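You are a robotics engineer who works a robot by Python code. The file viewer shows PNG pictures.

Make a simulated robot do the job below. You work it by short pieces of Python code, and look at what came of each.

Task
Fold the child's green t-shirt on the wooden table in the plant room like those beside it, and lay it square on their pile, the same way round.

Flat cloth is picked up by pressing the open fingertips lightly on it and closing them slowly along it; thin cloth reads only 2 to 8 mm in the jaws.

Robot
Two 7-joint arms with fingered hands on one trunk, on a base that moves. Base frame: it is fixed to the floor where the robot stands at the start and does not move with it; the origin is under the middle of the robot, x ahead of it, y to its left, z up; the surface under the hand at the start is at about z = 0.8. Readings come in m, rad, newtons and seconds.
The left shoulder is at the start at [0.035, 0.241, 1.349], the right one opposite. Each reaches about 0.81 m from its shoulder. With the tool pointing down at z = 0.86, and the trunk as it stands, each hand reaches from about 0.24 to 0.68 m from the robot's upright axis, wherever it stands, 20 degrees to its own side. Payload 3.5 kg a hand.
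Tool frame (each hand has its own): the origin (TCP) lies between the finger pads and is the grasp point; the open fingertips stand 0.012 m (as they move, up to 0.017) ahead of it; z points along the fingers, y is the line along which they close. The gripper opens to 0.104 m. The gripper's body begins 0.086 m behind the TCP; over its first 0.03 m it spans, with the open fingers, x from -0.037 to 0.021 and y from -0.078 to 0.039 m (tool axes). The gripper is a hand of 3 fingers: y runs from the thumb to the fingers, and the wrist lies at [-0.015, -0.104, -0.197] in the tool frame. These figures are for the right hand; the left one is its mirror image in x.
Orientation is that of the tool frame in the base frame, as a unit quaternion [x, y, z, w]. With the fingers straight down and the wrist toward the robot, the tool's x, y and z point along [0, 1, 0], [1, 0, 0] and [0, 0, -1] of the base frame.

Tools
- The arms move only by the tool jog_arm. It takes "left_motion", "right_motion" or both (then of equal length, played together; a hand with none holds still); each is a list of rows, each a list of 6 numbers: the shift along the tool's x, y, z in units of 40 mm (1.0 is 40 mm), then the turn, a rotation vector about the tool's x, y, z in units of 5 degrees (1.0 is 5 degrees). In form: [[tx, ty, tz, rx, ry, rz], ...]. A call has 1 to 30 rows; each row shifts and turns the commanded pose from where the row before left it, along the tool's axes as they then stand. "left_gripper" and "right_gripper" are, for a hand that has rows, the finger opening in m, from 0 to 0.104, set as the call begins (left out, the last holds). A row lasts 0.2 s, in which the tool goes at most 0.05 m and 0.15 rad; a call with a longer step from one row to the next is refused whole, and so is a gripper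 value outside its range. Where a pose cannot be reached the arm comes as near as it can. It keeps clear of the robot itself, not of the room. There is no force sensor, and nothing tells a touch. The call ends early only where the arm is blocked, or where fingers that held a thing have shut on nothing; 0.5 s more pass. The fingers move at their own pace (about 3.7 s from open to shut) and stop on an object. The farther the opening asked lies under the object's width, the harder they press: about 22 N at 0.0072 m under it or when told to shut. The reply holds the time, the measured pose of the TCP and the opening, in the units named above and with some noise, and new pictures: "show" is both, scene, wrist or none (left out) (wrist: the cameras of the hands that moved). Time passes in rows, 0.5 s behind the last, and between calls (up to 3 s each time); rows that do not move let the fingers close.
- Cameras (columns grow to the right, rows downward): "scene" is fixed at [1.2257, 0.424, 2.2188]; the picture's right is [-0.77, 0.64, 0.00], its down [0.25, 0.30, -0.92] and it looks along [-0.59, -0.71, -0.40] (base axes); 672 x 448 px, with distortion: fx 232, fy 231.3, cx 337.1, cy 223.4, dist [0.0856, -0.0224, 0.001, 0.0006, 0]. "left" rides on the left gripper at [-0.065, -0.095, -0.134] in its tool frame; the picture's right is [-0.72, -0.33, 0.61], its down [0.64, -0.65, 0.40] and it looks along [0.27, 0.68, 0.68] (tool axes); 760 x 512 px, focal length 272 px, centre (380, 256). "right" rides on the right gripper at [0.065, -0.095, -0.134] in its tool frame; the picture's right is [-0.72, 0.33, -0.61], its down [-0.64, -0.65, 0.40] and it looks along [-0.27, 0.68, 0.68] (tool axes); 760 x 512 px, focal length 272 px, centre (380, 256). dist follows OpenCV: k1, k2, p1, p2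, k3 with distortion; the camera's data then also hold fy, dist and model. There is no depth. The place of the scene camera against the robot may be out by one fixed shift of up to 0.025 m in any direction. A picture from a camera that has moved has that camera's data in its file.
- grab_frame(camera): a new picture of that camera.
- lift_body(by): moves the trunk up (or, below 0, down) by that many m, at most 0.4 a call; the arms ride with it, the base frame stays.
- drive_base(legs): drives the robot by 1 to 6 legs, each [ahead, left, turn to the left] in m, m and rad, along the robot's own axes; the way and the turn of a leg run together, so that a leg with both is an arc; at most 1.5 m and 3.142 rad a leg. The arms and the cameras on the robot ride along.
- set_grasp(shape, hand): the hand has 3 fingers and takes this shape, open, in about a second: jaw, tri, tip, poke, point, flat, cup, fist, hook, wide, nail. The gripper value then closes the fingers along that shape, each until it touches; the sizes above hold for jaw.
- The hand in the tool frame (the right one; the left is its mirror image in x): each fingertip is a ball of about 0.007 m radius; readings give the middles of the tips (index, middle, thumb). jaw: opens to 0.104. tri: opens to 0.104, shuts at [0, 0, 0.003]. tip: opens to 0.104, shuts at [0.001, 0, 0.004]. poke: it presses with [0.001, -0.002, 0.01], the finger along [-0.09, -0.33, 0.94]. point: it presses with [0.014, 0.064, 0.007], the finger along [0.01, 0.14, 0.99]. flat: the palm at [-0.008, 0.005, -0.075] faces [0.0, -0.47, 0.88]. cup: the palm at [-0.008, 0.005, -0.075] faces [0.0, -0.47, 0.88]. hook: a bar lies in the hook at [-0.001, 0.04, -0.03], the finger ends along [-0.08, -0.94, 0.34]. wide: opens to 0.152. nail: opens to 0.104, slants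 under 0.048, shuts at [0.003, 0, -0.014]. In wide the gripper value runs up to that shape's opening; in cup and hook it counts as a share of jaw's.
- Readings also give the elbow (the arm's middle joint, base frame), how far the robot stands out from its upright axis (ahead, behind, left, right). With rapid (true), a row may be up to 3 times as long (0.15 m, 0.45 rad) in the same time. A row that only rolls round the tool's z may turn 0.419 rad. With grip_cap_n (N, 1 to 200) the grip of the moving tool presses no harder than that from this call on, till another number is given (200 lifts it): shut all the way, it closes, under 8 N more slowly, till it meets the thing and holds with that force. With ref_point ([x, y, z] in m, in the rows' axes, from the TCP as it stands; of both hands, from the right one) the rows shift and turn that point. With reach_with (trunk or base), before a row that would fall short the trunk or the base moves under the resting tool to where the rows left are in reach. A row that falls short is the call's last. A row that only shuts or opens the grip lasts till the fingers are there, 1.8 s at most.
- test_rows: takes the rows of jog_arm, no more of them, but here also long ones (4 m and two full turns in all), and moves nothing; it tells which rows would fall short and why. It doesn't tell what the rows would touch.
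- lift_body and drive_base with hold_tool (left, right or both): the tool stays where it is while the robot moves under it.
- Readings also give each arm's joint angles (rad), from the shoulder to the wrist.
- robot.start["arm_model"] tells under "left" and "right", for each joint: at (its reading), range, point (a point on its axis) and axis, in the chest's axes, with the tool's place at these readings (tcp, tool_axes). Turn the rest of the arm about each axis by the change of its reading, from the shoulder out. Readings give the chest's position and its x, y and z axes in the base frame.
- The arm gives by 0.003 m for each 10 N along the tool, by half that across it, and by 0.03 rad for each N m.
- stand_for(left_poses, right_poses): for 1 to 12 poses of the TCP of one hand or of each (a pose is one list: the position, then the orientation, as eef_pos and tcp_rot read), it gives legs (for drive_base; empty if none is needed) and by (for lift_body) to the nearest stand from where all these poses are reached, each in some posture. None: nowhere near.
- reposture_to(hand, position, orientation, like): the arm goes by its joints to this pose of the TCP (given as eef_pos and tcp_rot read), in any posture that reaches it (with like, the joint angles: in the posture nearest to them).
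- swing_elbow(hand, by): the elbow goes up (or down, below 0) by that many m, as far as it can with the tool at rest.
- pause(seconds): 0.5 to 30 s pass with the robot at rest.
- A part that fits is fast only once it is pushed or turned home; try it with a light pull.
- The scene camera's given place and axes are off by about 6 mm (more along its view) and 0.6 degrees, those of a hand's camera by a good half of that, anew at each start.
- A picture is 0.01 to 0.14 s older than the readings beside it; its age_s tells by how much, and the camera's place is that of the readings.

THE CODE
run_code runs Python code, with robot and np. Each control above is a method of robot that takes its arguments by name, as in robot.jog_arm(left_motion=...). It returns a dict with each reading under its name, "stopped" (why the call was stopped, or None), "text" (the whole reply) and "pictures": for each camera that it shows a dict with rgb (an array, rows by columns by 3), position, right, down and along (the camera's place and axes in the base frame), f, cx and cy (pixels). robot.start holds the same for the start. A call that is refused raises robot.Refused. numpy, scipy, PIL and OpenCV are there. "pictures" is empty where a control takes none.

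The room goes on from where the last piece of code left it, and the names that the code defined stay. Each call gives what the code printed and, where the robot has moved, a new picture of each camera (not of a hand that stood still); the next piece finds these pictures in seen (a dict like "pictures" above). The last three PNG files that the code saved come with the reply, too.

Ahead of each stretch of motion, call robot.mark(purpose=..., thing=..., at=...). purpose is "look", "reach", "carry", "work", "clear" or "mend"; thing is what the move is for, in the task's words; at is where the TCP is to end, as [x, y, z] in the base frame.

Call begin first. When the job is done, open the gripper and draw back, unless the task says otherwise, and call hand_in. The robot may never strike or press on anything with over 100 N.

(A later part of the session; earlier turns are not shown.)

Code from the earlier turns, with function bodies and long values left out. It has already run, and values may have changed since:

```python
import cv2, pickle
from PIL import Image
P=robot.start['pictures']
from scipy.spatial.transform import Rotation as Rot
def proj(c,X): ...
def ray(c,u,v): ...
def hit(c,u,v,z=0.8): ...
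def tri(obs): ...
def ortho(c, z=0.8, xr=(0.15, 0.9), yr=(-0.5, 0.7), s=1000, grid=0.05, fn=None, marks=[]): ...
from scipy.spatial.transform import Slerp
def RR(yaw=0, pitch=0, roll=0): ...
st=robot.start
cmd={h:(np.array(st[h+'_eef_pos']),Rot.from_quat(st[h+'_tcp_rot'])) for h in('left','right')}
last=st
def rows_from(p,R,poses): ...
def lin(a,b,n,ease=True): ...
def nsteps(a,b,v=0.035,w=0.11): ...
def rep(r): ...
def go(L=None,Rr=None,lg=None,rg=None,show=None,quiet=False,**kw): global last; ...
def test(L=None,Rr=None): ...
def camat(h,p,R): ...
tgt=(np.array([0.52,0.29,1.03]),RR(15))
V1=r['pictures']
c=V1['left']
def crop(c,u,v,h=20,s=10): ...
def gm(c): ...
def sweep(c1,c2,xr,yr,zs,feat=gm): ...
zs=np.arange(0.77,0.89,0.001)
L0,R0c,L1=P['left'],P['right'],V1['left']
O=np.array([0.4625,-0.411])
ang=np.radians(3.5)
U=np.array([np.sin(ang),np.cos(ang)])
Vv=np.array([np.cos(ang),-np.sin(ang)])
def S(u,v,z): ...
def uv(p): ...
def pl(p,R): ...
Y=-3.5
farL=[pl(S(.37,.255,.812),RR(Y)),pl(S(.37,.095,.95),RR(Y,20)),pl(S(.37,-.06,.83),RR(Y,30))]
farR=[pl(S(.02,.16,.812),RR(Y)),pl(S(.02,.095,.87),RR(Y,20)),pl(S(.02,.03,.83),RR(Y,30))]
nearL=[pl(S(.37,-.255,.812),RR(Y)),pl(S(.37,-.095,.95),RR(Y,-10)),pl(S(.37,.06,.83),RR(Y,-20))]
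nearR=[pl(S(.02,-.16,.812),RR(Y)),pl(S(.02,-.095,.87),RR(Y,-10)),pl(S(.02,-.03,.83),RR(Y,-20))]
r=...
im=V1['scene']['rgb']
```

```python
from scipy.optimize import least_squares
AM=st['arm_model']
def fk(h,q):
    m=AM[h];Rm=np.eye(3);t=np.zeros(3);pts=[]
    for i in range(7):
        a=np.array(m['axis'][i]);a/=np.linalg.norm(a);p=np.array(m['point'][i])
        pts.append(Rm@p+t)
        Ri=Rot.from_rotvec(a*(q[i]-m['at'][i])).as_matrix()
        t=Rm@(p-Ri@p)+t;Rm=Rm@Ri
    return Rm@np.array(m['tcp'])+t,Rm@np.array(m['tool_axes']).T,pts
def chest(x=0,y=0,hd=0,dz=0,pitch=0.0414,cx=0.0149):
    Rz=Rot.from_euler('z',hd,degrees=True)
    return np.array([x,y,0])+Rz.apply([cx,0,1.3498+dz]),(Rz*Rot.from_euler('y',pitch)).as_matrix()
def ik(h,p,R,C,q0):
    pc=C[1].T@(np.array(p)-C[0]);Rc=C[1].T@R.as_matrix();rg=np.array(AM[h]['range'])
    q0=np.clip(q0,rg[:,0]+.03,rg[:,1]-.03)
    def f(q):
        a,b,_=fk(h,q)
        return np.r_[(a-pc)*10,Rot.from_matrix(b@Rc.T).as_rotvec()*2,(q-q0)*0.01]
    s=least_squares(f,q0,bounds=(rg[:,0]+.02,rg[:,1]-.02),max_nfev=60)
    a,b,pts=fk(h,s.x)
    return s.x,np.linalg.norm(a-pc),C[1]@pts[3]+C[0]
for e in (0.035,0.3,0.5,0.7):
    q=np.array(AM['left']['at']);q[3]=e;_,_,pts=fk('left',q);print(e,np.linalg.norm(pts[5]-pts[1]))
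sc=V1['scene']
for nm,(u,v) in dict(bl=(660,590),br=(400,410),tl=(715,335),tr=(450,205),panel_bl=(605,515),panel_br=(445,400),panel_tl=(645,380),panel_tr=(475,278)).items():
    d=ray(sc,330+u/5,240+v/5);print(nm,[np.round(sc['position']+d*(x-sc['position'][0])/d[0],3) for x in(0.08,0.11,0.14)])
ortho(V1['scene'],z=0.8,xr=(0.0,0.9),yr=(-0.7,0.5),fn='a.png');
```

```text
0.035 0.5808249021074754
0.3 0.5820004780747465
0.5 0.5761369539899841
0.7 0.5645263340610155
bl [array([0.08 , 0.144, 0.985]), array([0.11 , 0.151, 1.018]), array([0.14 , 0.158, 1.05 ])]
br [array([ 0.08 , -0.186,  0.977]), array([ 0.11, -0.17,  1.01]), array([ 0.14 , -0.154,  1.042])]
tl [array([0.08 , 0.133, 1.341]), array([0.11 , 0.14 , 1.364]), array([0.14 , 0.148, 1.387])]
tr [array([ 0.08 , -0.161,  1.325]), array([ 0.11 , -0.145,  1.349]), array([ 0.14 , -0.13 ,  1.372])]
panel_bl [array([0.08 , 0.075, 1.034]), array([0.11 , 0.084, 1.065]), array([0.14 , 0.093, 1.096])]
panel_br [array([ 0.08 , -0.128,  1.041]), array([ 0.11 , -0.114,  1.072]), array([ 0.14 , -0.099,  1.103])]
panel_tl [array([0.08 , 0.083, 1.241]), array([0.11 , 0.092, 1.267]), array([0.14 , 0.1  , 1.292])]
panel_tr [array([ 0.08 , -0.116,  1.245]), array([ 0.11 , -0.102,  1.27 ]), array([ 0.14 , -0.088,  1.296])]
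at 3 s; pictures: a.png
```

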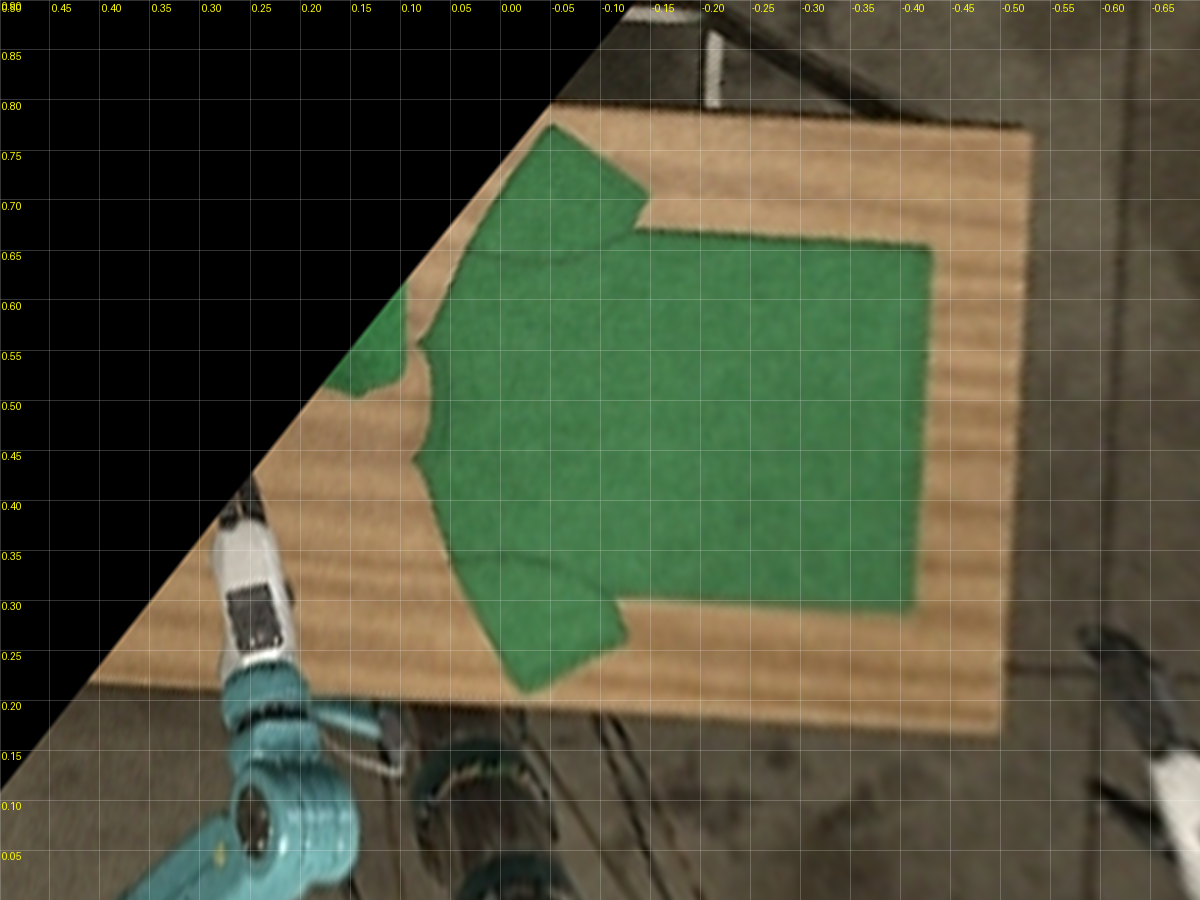

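```python
def sync(r):
    global last
    last=r
    for h in('left','right'): cmd[h]=(np.array(r[h+'_eef_pos']),Rot.from_quat(r[h+'_tcp_rot']))
robot.mark(purpose='reach',thing='near sleeve and hem corner of the green t-shirt',at=[float(x) for x in S(.365,-.26,.812)])
r=robot.drive_base(legs=[[0,-0.24,0]]);sync(r);print(r['text'])
if not r['stopped']:
    r=robot.lift_body(by=-0.1);sync(r);print(r['text'])
```

```text
time: 5.0
left_eef_pos: [0.5204, 0.0559, 1.0295]
left_tcp_rot: [0.609, 0.793, -0.001, -0.001]
left_gripper_width: 0.1035
left_shape: jaw
left_fingertips: [[-0.0058, 0.0583, 0.0031], [0.0109, 0.0585, 0.0035], [0.0005, -0.059, 0.0021]]
left_joint angles: [0.517, 0.552, -0.393, 1.824, 0.295, -1.525, 0.691]
left_elbow: [0.18, 0.156, 1.127]
right_eef_pos: [0.3882, -0.6083, 1.0906]
right_tcp_rot: [0.708, 0.707, -0.001, 0.001]
right_gripper_width: 0.1035
right_shape: jaw
right_fingertips: [[0.0063, 0.0579, 0.0022], [-0.0114, 0.0586, 0.0043], [-0.0004, -0.0589, 0.0017]]
right_joint angles: [-0.073, 1.035, 0.187, 2.271, 0.853, -1.379, 0.51]
right_elbow: [0.044, -0.736, 1.197]
trunk travel left (down, up): [-0.444, 0.31]
robot x, y, heading: [0.003, -0.2344, -0.005]
stands out: [0.59, 0.24, 0.46, 0.58]
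chest position: [0.0147, -0.2323, 1.3497]
chest axes: [[0.9991, -0.003, -0.0414], [0.003, 1.0, -0.0004], [0.0414, 0.0003, 0.9991]]
time: 6.8
left_eef_pos: [0.5202, 0.0553, 0.9308]
left_tcp_rot: [0.609, 0.793, 0.0, 0.0]
left_gripper_width: 0.1035
left_shape: jaw
left_fingertips: [[-0.0058, 0.0583, 0.0031], [0.0109, 0.0585, 0.0035], [0.0005, -0.059, 0.0021]]
left_joint angles: [0.468, 0.44, -0.236, 1.911, 0.199, -1.593, 0.562]
left_elbow: [0.181, 0.129, 1.001]
right_eef_pos: [0.3883, -0.6089, 0.9909]
right_tcp_rot: [0.708, 0.707, -0.002, 0.001]
right_gripper_width: 0.1035
right_shape: jaw
right_fingertips: [[0.0063, 0.0579, 0.0022], [-0.0114, 0.0586, 0.0043], [-0.0004, -0.0589, 0.0017]]
right_joint angles: [-0.133, 1.028, 0.293, 2.332, 0.866, -1.386, 0.511]
right_elbow: [0.045, -0.736, 1.097]
trunk travel left (down, up): [-0.344, 0.41]
robot x, y, heading: [0.0029, -0.2346, -0.005]
stands out: [0.59, 0.24, 0.43, 0.58]
chest position: [0.0336, -0.2331, 1.2498]
chest axes: [[0.9955, -0.003, -0.0947], [0.003, 1.0, 0.0], [0.0947, -0.0003, 0.9955]]
at 7 s; pictures: scene, right, left
```

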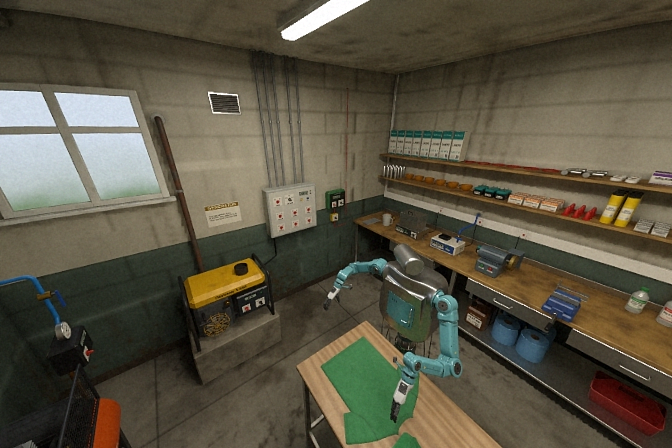

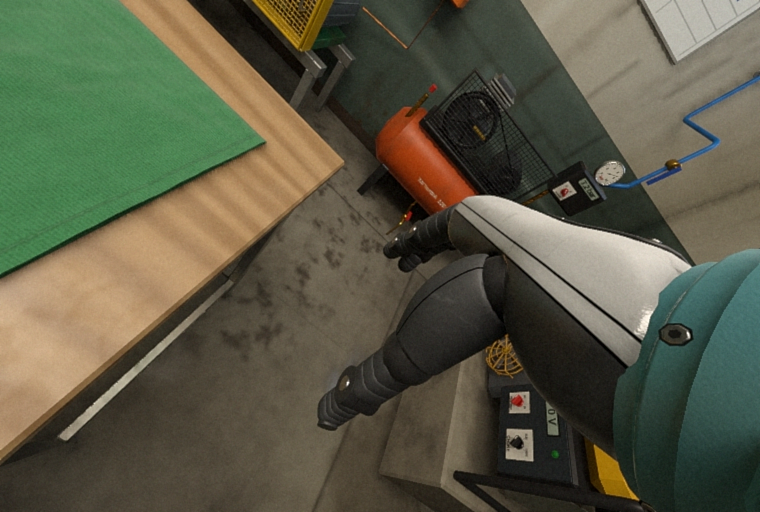

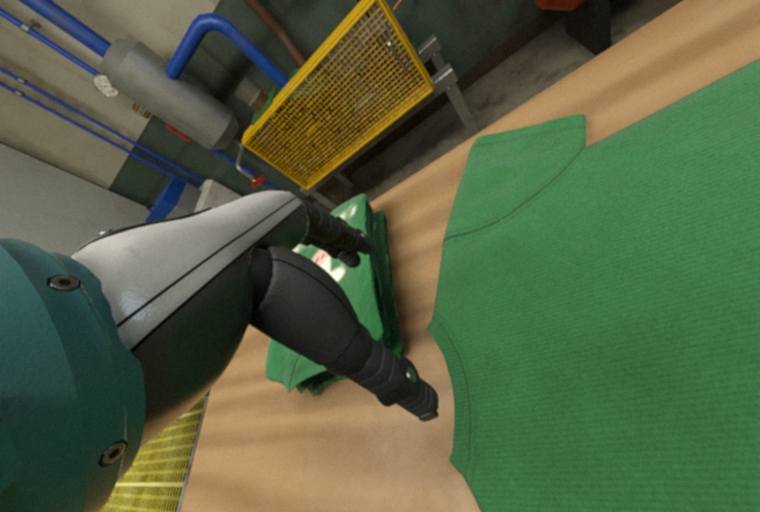

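```python
V2=dict(seen)
Y=-3.5
hL=(S(.362,-.262,.85),RR(Y));hR=(S(.022,-.172,.85),RR(Y))
n=11
pa=lin(cmd['left'],hL,n);pb=lin(cmd['right'],hR,n)
La=pa+[(S(.362,-.262,.812),RR(Y)),(S(.362,-.2,.90),RR(Y)),(S(.362,-.1,.95),RR(Y,-15)),(S(.362,0,.9),RR(Y,-30)),(S(.362,.06,.83),RR(Y,-35))]
Ra=pb+[(S(.022,-.172,.812),RR(Y)),(S(.022,-.15,.85),RR(Y)),(S(.022,-.1,.87),RR(Y,-15)),(S(.022,-.06,.85),RR(Y,-30)),(S(.022,-.03,.83),RR(Y,-35))]
test(L=La,Rr=Ra)
ortho(V2['left'],z=0.803,xr=(0.35,0.85),yr=(-0.3,0.3),s=2000,fn='a.png');
```

```text
left hand would fall short: row 8, 9, 10, 11, 13, 14 (row 8: joint 4 at its end (1 is at the shoulder); short by 0.024 m and 0.017 rad; another posture of the arm reaches the last pose; with reach_with the robot looks for a place from which the rows are in reach)
right hand would fall short: row 5, 6, 7, 8, 9, 10, 11 (row 5: joint 4 at its end (1 is at the shoulder); short by 0.022 m and 0.0 rad; another posture of the arm reaches the last pose; with reach_with the robot looks for a place from which the rows are in reach)
left fingertips at the last pose, as now bent (base frame): [[0.59, -0.062, 0.793], [0.591, -0.045, 0.792], [0.495, -0.05, 0.861]]
right fingertips at the last pose, as now bent (base frame): [[0.48, -0.383, 0.794], [0.48, -0.4, 0.793], [0.385, -0.384, 0.862]]
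at 7 s; pictures: scene, a.png
```

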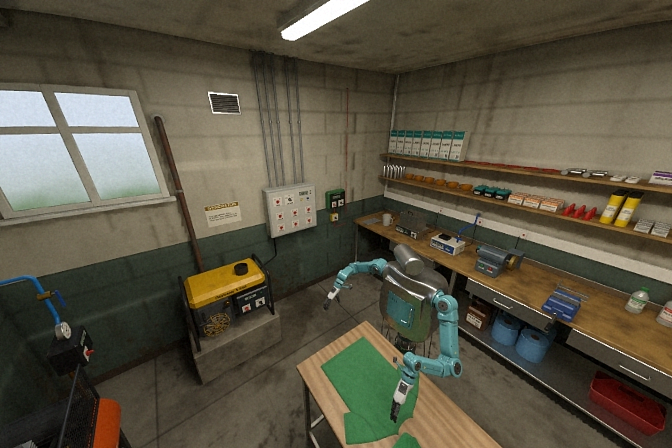

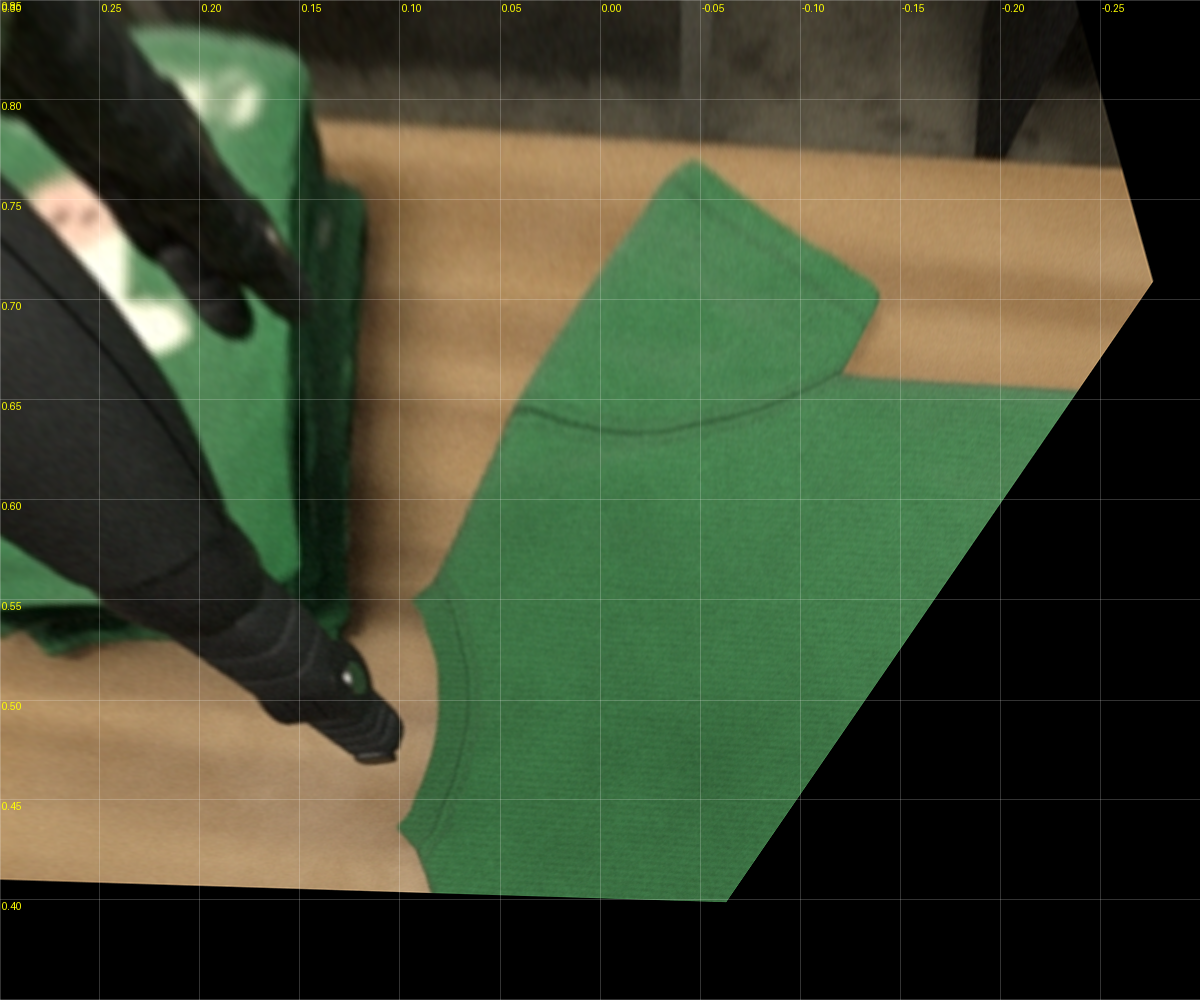

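```python
for e in (2.3,2.45,2.51):
    q=np.array(AM['left']['at']);q[3]=e;_,_,pts=fk('left',q);print(e,np.linalg.norm(pts[5]-pts[1]))
def chestz(x,y,hd,dz): return chest(x,y,hd,dz,pitch=0.0414-dz*0.535,cx=0.0149-dz*0.187)
def dist(h,p,R,C):
    s=1 if h=='right' else -1
    w=np.array(p)+R.apply([-0.015*s,-0.104,-0.197]);sh=C[0]+C[1]@np.array([0.02,-0.2405*s,0]);return np.linalg.norm(w-sh)
sets={'farL':[(S(.362,.262,.812),RR(Y)),(S(.362,.1,.95),RR(Y,15)),(S(.362,0,.92),RR(Y,25)),(S(.362,-.06,.83),RR(Y,35))],
'farR':[(S(.022,.172,.812),RR(Y)),(S(.022,.1,.87),RR(Y,15)),(S(.022,.03,.83),RR(Y,35))],
'nearL':La[11:],'nearR':Ra[11:]}
for x,dz in((0,0),(0,-.05),(0,-.1),(0,-.15),(0,-.2),(0.03,-.15),(0.03,-.2),(-0.05,-0.1),(-0.05,-0.05)):
    C=chestz(x,-0.234,0,dz)
    print(x,dz,{k:[round(dist('left' if k[-1]=='L' else 'right',p,R,C),3) for p,R in v] for k,v in sets.items()})
```

```text
2.3 0.2901545033427211
2.45 0.25161426251828095
2.51 0.2358061572897387
0 0 {'farL': [np.float64(0.699), np.float64(0.465), np.float64(0.403), np.float64(0.46)], 'farR': [np.float64(0.605), np.float64(0.497), np.float64(0.498)], 'nearL': [np.float64(0.351), np.float64(0.293), np.float64(0.353), np.float64(0.514), np.float64(0.617)], 'nearR': [np.float64(0.383), np.float64(0.359), np.float64(0.391), np.float64(0.473), np.float64(0.525)]}
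0 -0.05 {'farL': [np.float64(0.667), np.float64(0.433), np.float64(0.361), np.float64(0.411)], 'farR': [np.float64(0.57), np.float64(0.459), np.float64(0.452)], 'nearL': [np.float64(0.3), np.float64(0.245), np.float64(0.322), np.float64(0.485), np.float64(0.586)], 'nearR': [np.float64(0.335), np.float64(0.313), np.float64(0.352), np.float64(0.437), np.float64(0.49)]}
0 -0.1 {'farL': [np.float64(0.638), np.float64(0.406), np.float64(0.321), np.float64(0.362)], 'farR': [np.float64(0.538), np.float64(0.424), np.float64(0.406)], 'nearL': [np.float64(0.249), np.float64(0.2), np.float64(0.296), np.float64(0.46), np.float64(0.558)], 'nearR': [np.float64(0.287), np.float64(0.268), np.float64(0.316), np.float64(0.405), np.float64(0.458)]}
0 -0.15 {'farL': [np.float64(0.612), np.float64(0.383), np.float64(0.286), np.float64(0.314)], 'farR': [np.float64(0.509), np.float64(0.392), np.float64(0.362)], 'nearL': [np.float64(0.198), np.float64(0.158), np.float64(0.277), np.float64(0.44), np.float64(0.533)], 'nearR': [np.float64(0.242), np.float64(0.227), np.float64(0.285), np.float64(0.378), np.float64(0.43)]}
0 -0.2 {'farL': [np.float64(0.59), np.float64(0.366), np.float64(0.255), np.float64(0.267)], 'farR': [np.float64(0.484), np.float64(0.365), np.float64(0.32)], 'nearL': [np.float64(0.147), np.float64(0.123), np.float64(0.267), np.float64(0.425), np.float64(0.512)], 'nearR': [np.float64(0.2), np.float64(0.19), np.float64(0.261), np.float64(0.355), np.float64(0.406)]}
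0.03 -0.15 {'farL': [np.float64(0.584), np.float64(0.354), np.float64(0.26), np.float64(0.299)], 'farR': [np.float64(0.481), np.float64(0.366), np.float64(0.344)], 'nearL': [np.float64(0.191), np.float64(0.136), np.float64(0.247), np.float64(0.41), np.float64(0.504)], 'nearR': [np.float64(0.228), np.float64(0.209), np.float64(0.259), np.float64(0.35), np.float64(0.402)]}
0.03 -0.2 {'farL': [np.float64(0.561), np.float64(0.336), np.float64(0.228), np.float64(0.25)], 'farR': [np.float64(0.455), np.float64(0.338), np.float64(0.3)], 'nearL': [np.float64(0.14), np.float64(0.097), np.float64(0.237), np.float64(0.395), np.float64(0.483)], 'nearR': [np.float64(0.184), np.float64(0.17), np.float64(0.234), np.float64(0.327), np.float64(0.378)]}
-0.05 -0.1 {'farL': [np.float64(0.685), np.float64(0.453), np.float64(0.362), np.float64(0.388)], 'farR': [np.float64(0.583), np.float64(0.467), np.float64(0.438)], 'nearL': [np.float64(0.267), np.float64(0.235), np.float64(0.344), np.float64(0.508), np.float64(0.605)], 'nearR': [np.float64(0.314), np.float64(0.3), np.float64(0.358), np.float64(0.45), np.float64(0.503)]}
-0.05 -0.05 {'farL': [np.float64(0.712), np.float64(0.479), np.float64(0.399), np.float64(0.436)], 'farR': [np.float64(0.613), np.float64(0.5), np.float64(0.481)], 'nearL': [np.float64(0.316), np.float64(0.276), np.float64(0.368), np.float64(0.531), np.float64(0.631)], 'nearR': [np.float64(0.359), np.float64(0.342), np.float64(0.391), np.float64(0.48), np.float64(0.533)]}
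at 7 s; pictures: none, as the robot has not moved
```

```python
r=robot.lift_body(by=0.06);sync(r);rep(r)
pa=lin(cmd['left'],hL,n);pb=lin(cmd['right'],hR,n)
La=pa+[(S(.362,-.262,.812),RR(Y)),(S(.362,-.23,.87),RR(Y,-5)),(S(.362,-.18,.92),RR(Y,-10)),(S(.362,-.1,.95),RR(Y,-15)),(S(.362,0,.9),RR(Y,-25)),(S(.362,.06,.83),RR(Y,-30))]
Ra=pb+[(S(.022,-.172,.812),RR(Y)),(S(.022,-.16,.84),RR(Y,-5)),(S(.022,-.14,.86),RR(Y,-10)),(S(.022,-.1,.87),RR(Y,-15)),(S(.022,-.06,.85),RR(Y,-25)),(S(.022,-.03,.83),RR(Y,-30))]
test(L=La,Rr=Ra)
```

```text
t 8.2 stopped None
left [0.5208 0.055  0.9891] err mm [0. 0. 0.] rot err deg [0. 0. 0.] w 0.1035 q [0.447, 0.333, -0.161, 1.854, 0.126, -1.588, 0.452] elb [0.177, 0.101, 1.054]
right [ 0.3885 -0.6091  1.0499] err mm [0. 0. 0.] rot err deg [0. 0. 0.] w 0.1035 q [-0.096, 1.033, 0.225, 2.292, 0.857, -1.381, 0.51] elb [0.044, -0.736, 1.157]
chest [0.0217, -0.2331, 1.3095] base [0.003, -0.2347, -0.005]
every row is in reach
left fingertips at the last pose, as now bent (base frame): [[0.593, -0.062, 0.799], [0.594, -0.045, 0.798], [0.493, -0.05, 0.858]]
right fingertips at the last pose, as now bent (base frame): [[0.483, -0.384, 0.799], [0.482, -0.401, 0.798], [0.382, -0.384, 0.858]]
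at 8 s; pictures: scene, right, left
```

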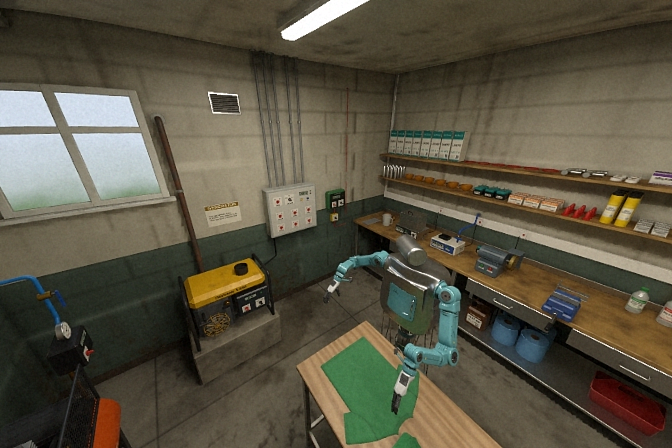

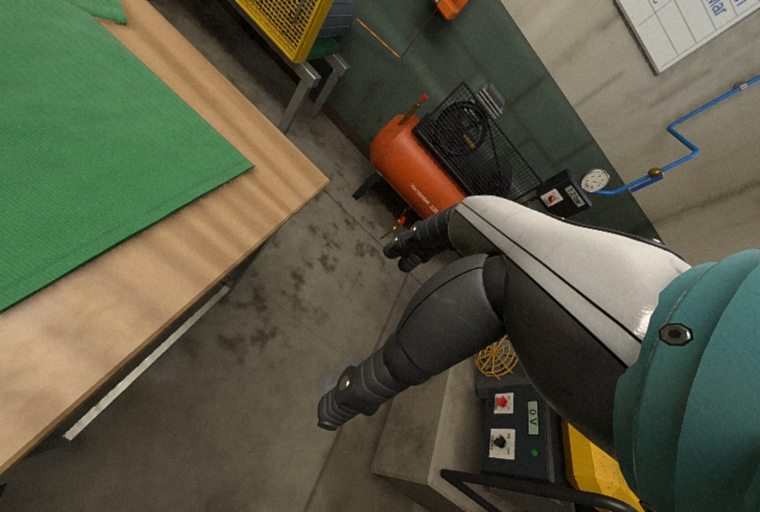

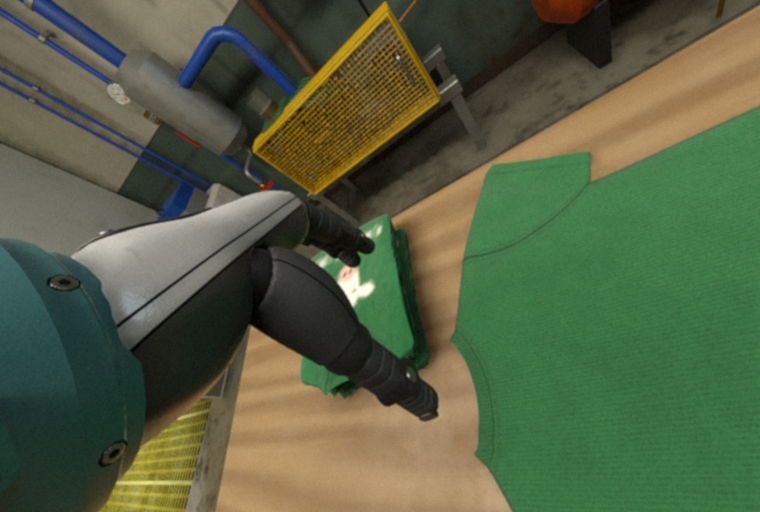

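```python
V3=dict(seen)
hL=(S(.362,-.258,.84),RR(Y));hR=(S(.022,-.168,.84),RR(Y))
n=13
robot.mark(purpose='reach',thing='near sleeve and hem corner of the green t-shirt',at=[float(x) for x in hL[0]])
r=go(L=lin(cmd['left'],hL,n),Rr=lin(cmd['right'],hR,n),lg=0.034,rg=0.034,show='both')
V4=r['pictures']
print(r['left_fingertips'],r['right_fingertips'])
def tips(r,h):
    return np.array(r[h+'_eef_pos'])+Rot.from_quat(r[h+'_tcp_rot']).apply(r[h+'_fingertips'])
ortho(V4['left'],z=0.803,xr=(0.15,0.4),yr=(-0.17,0.1),s=3500,grid=0.02,fn='a.png',marks=tips(r,'left'))
ortho(V4['right'],z=0.803,xr=(0.22,0.47),yr=(-0.5,-0.23),s=3500,grid=0.02,fn='b.png',marks=tips(r,'right'));
```

```text
t 11.3 stopped None
left [ 0.2271 -0.0342  0.8399] err mm [ 0.  -0.3 -0.1] rot err deg [ 0.1 -0.2  0.3] w 0.0348 q [-0.661, 0.379, -0.302, 2.323, -0.243, -0.944, 0.525] elb [-0.124, 0.111, 1.078]
right [ 0.2966 -0.379   0.8399] err mm [ 0.4 -0.2 -0.1] rot err deg [-0.  -0.3  0.3] w 0.0342 q [-0.234, 0.389, -0.63, 2.171, -0.346, -1.246, 0.836] elb [-0.02, -0.572, 1.028]
chest [0.0213, -0.2332, 1.3096] base [0.003, -0.2347, -0.005]
[[-0.0067, 0.0239, 0.0037], [0.0111, 0.0233, 0.0042], [0.0002, -0.025, 0.0032]] [[0.0062, 0.0239, 0.0043], [-0.0111, 0.024, 0.0045], [0.0001, -0.0255, 0.0025]]
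at 11 s; pictures: scene, right, left, a.png, b.png
```

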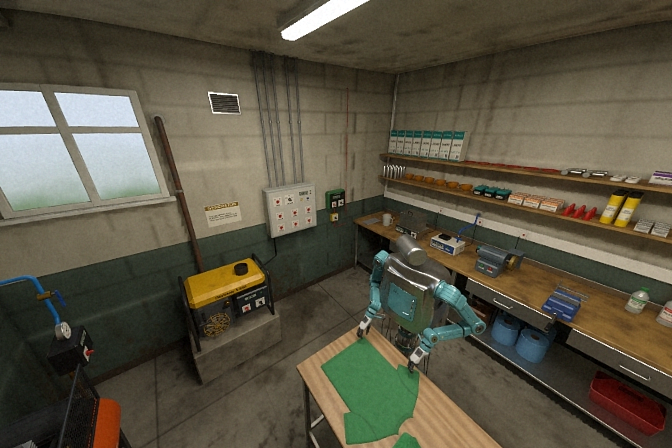

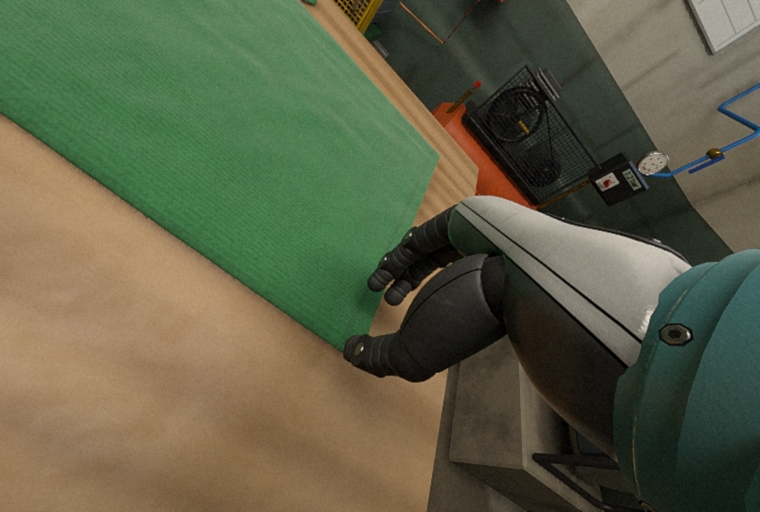

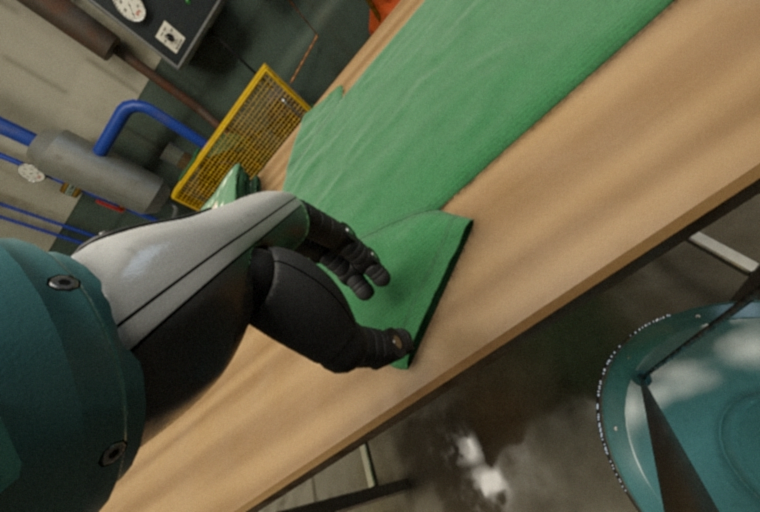

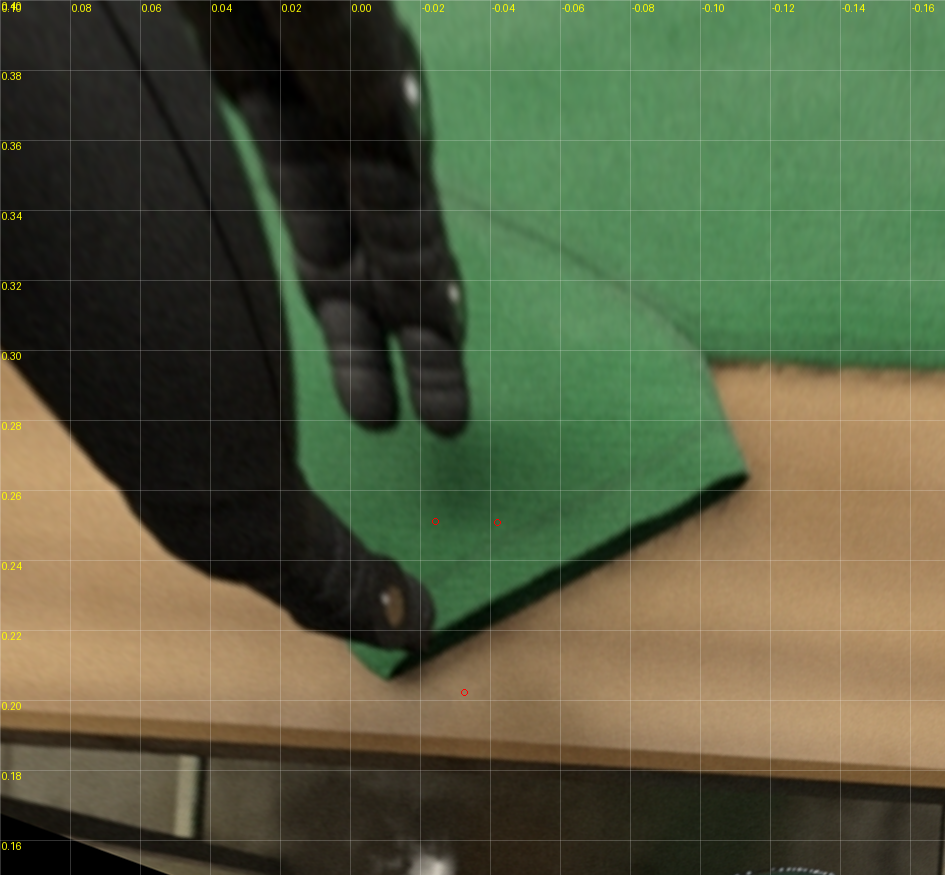

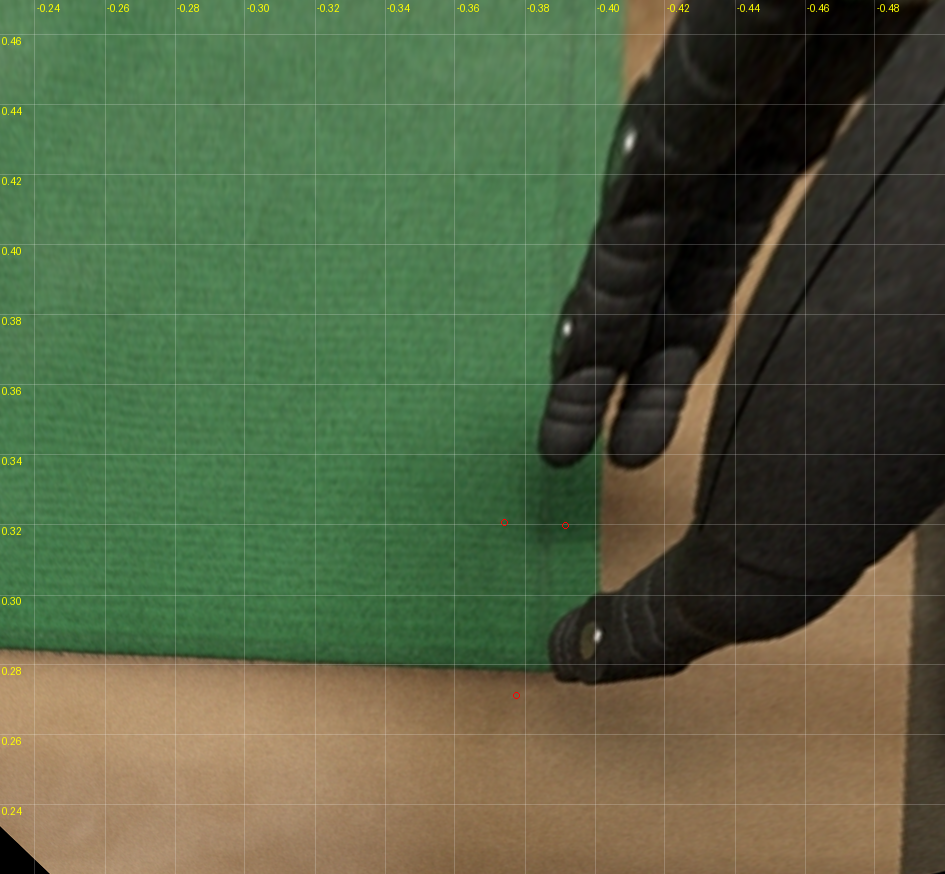

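```python
gL=(np.array([0.230,-0.032,0.8095]),RR(Y));gR=(np.array([0.292,-0.378,0.8095]),RR(Y))
robot.mark(purpose='reach',thing='near sleeve and hem corner of the green t-shirt',at=[float(x) for x in gL[0]])
def down(a,b,fr=(0.4,0.72,0.9,1.0)):
    sl=Slerp([0,1],Rot.concatenate([a[1],b[1]]));o=[]
    for t in fr:
        k=min(1,t*1.4);p=a[0]*(1-k)+b[0]*k;p[2]=a[0][2]*(1-t)+b[0][2]*t;o.append((p,sl(k)))
    return o
r=go(L=down(cmd['left'],gL),Rr=down(cmd['right'],gR),show='wrist')
print(r['left_fingertips'],r['right_fingertips'])
def zoom(pics,fn='z.png',cx=(380,380),cy=300,h=110,s=3,g=0.8):
    ims=[cv2.resize((255*(pics[k]['rgb'][cy-h:cy+h,c-h:c+h]/255.)**g).astype(np.uint8),None,fx=s,fy=s,interpolation=cv2.INTER_CUBIC) for k,c in zip(('left','right'),cx) if k in pics]
    Image.fromarray(np.hstack(ims)).save(fn)
zoom(r['pictures'])
```

```text
t 12.9 stopped None
left [ 0.2311 -0.0321  0.8127] err mm [ 1.1 -0.1  3.2] rot err deg [-0.  -0.6  0.3] w 0.0333 q [-0.632, 0.382, -0.314, 2.213, -0.262, -0.857, 0.569] elb [-0.117, 0.112, 1.073]
right [ 0.2932 -0.3778  0.8122] err mm [1.2 0.2 2.7] rot err deg [-0.  -0.3 -0.3] w 0.0331 q [-0.246, 0.375, -0.639, 2.075, -0.386, -1.159, 0.883] elb [-0.024, -0.568, 1.028]
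chest [0.0205, -0.2331, 1.3093] base [0.0029, -0.2347, -0.005]
[[-0.0056, 0.0225, 0.0046], [0.0108, 0.0231, 0.0042], [0.0002, -0.025, 0.0032]] [[0.0059, 0.0228, 0.0042], [-0.0109, 0.0229, 0.0043], [0.0001, -0.0255, 0.0025]]
at 13 s; pictures: scene, right, left, z.png
```

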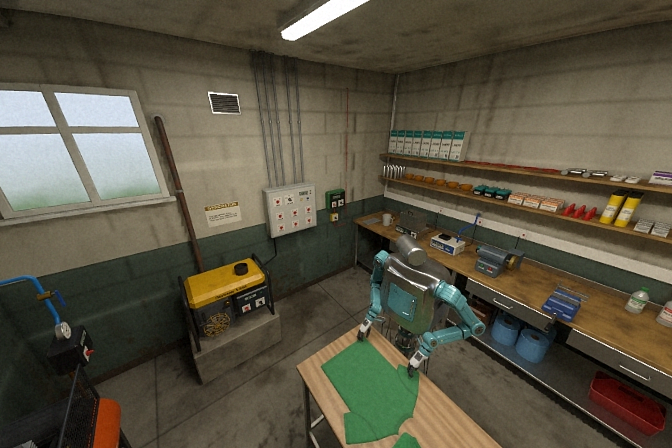

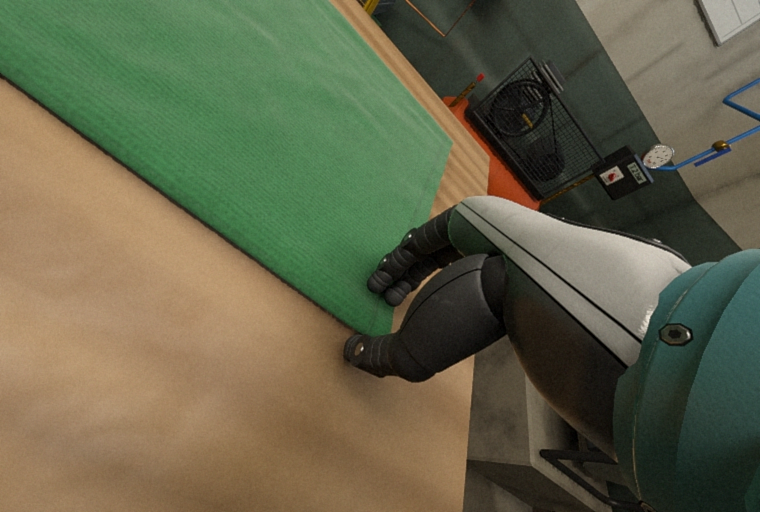

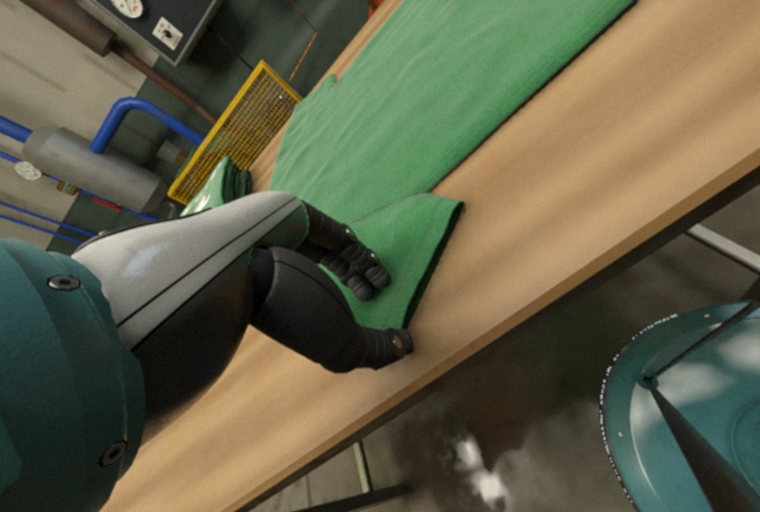

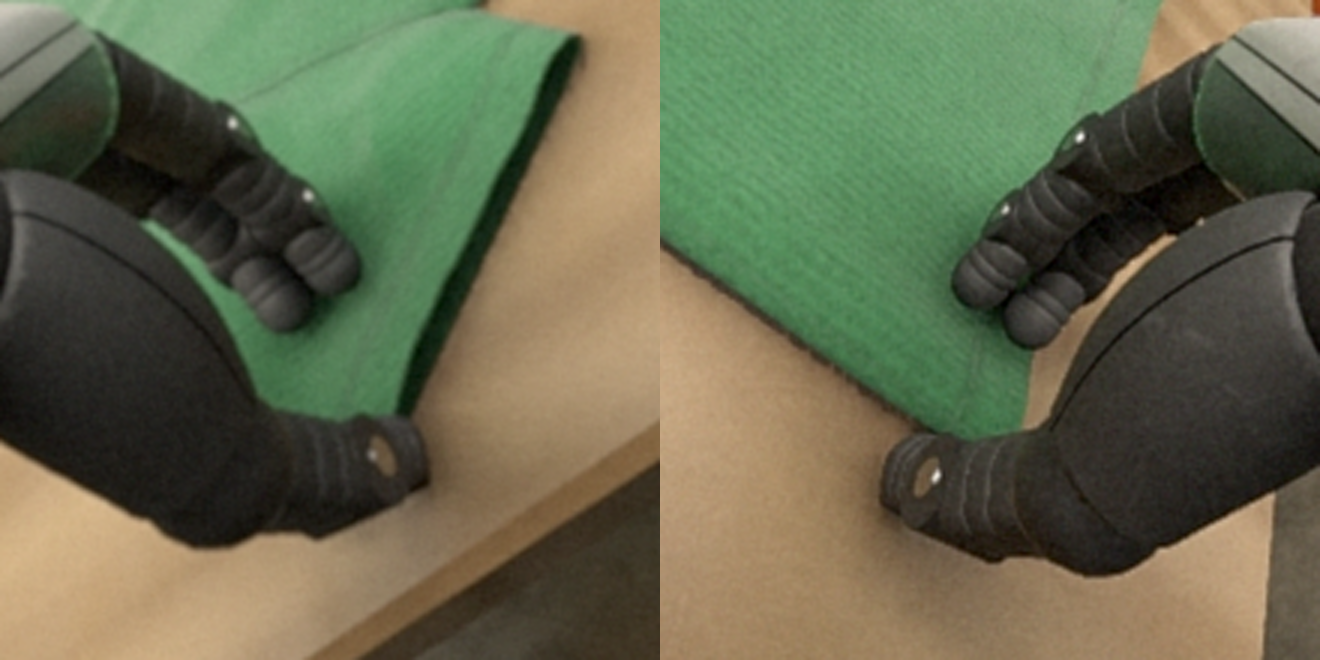

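```python
def sweep_close(h,dy,n=6,pitch=None,z=None,yaw=None,tail=2):
    p,R=cmd[h];d=R.apply([0,1,0]);d[2]=0;d/=np.linalg.norm(d);o=[]
    for i in range(1,n+tail+1):
        q=p+d*dy*min(i,n)/n
        if z is not None:q[2]=z
        o.append((q,R if pitch is None else RR(yaw,pitch)))
    return o
robot.mark(purpose='reach',thing='near sleeve and hem corner of the green t-shirt',at=[0.243,-0.033,0.811])
r=go(L=sweep_close('left',0.013,pitch=3,z=0.8108,yaw=Y),Rr=sweep_close('right',0.013,pitch=3,z=0.8103,yaw=Y),lg=0,rg=0,show='wrist')
print(r['left_fingertips'],r['right_fingertips']);zoom(r['pictures'])
```

```text
t 15.2 stopped None
left [ 0.2444 -0.0335  0.8139] err mm [ 1.4 -0.7  3.1] rot err deg [-0.2 -0.5  0.2] w 0.0 q [-0.618, 0.372, -0.311, 2.192, -0.283, -0.808, 0.574] elb [-0.114, 0.109, 1.069]
right [ 0.3056 -0.3781  0.8129] err mm [0.6 0.7 2.6] rot err deg [ 0.1 -0.2 -0.3] w 0.0 q [-0.243, 0.368, -0.635, 2.053, -0.431, -1.11, 0.902] elb [-0.023, -0.566, 1.027]
chest [0.0208, -0.2333, 1.3093] base [0.0029, -0.2347, -0.005]
[[-0.0067, 0.0006, 0.0031], [0.0099, 0.0012, 0.0032], [-0.0006, -0.0095, 0.0035]] [[0.007, 0.0017, 0.004], [-0.0096, 0.0021, 0.004], [0.0015, -0.011, 0.0036]]
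at 15 s; pictures: scene, right, left, z.png
```

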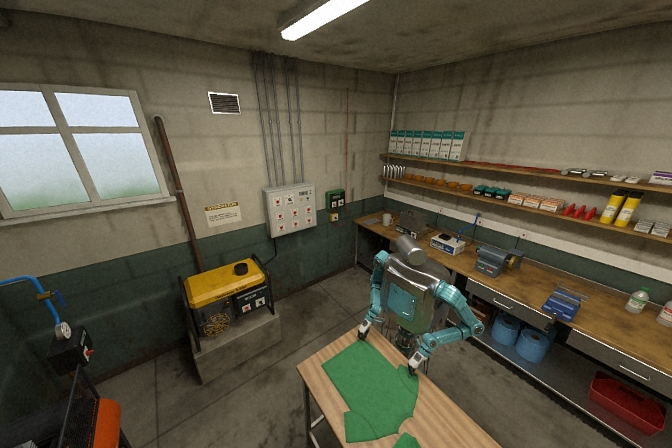

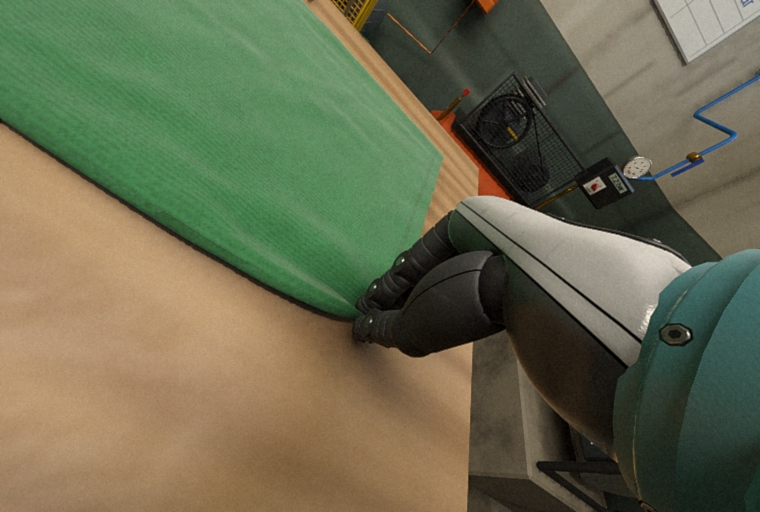

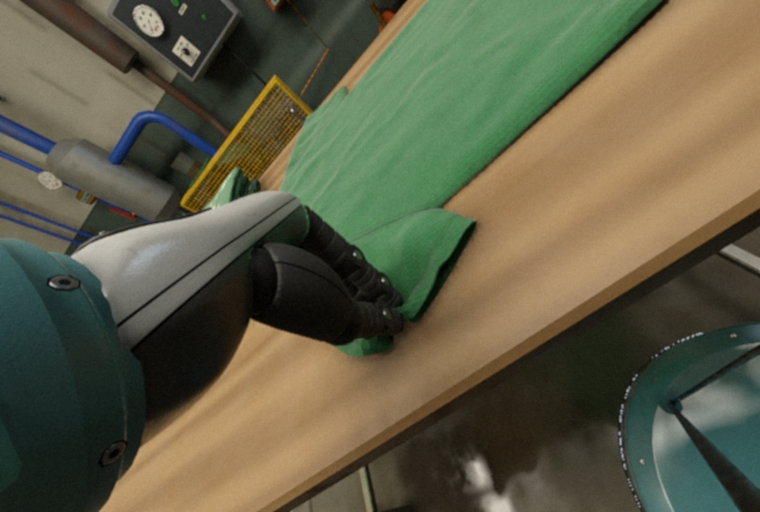

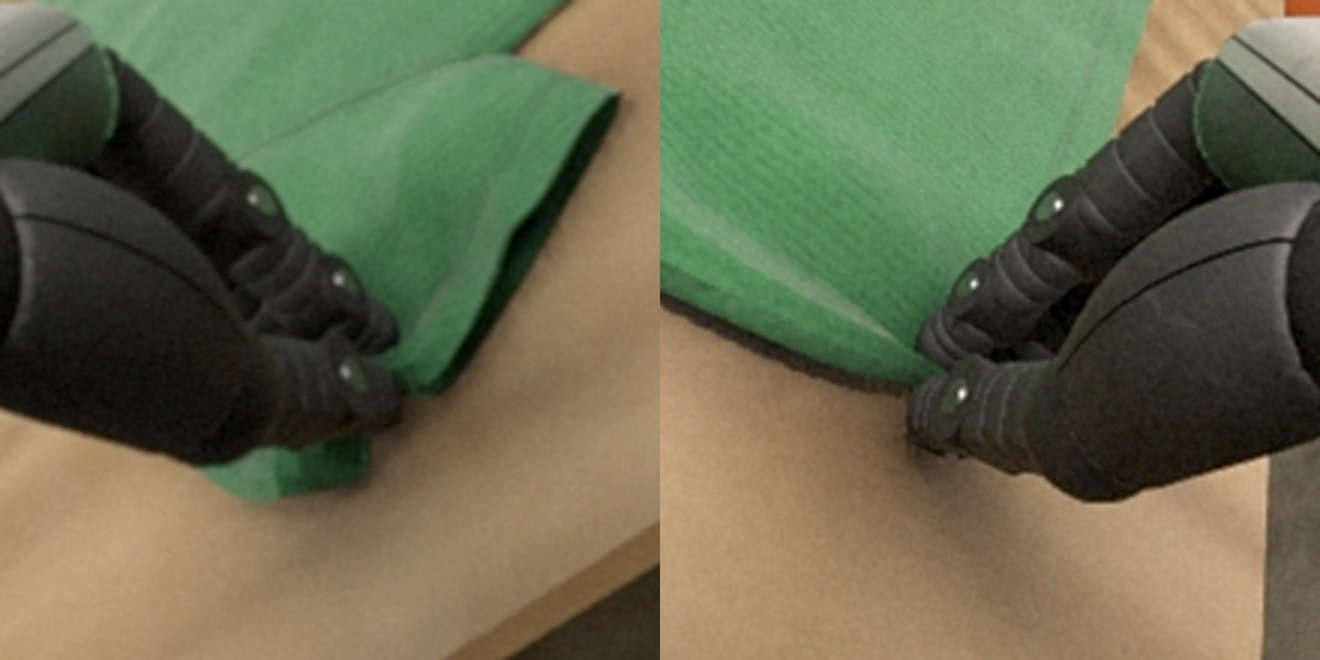

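```python
vm=-0.099
uL,vL=uv(cmd['left'][0]);uR,vR=uv(cmd['right'][0]);print(uL,vL,uR,vR)
def arc(u0,v0,v1,h,z0,z1,p0,p1,ths,u1=None,yaw=Y):
    o=[]
    for th in ths:
        t=np.radians(th);s=(1-np.cos(t))/2
        u=u0 if u1 is None else u0+(u1-u0)*s
        o.append((S(u,v0+(v1-v0)*s,z0+(z1-z0)*s+h*np.sin(t)),RR(yaw,p0+(p1-p0)*th/180)))
    return o
aL=lambda ths:arc(uL,vL,0.044,0.105,0.812,0.824,3,-30,ths)
aR=lambda ths:arc(uR,vR,-0.036,0.042,0.812,0.824,3,-30,ths)
robot.mark(purpose='work',thing='fold the near side of the green t-shirt in',at=[float(x) for x in aL([180])[0][0]])
ths=[5,12,21,31,41,51,60]
r=go(L=aL(ths),Rr=aR(ths),show='both')
print(r['left_fingertips'],r['right_fingertips']);zoom(r['pictures'])
def sczoom(p,fn='s.png'):
    Image.fromarray(p['scene']['rgb'][310:448,280:450]).resize((1190,966),Image.LANCZOS).save(fn)
sczoom(r['pictures'])
```

```text
0.3641 -0.2422 0.0225 -0.1592
t 18.1 stopped None
left [ 0.3149 -0.0365  0.9057] err mm [ 0.5  0.7 -0.2] rot err deg [-0.1 -0.2  0.1] w 0.0 q [-0.169, 0.36, -0.298, 2.349, 0.079, -1.532, 0.41] elb [0.004, 0.106, 1.025]
right [ 0.3363 -0.3803  0.8517] err mm [0.6 0.4 0.3] rot err deg [-0.1 -0.  -0.1] w 0.0 q [-0.023, 0.337, -0.578, 2.093, -0.096, -1.447, 0.719] elb [0.04, -0.559, 1.018]
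chest [0.0212, -0.2331, 1.3101] base [0.003, -0.2347, -0.005]
[[-0.0069, 0.0011, 0.0035], [0.0107, 0.0016, 0.004], [0.0013, -0.0088, 0.0039]] [[0.0056, 0.0018, 0.005], [-0.0101, 0.0022, 0.003], [0.0, -0.0108, 0.0046]]
at 19 s; pictures: scene, right, left, z.png, s.png
```

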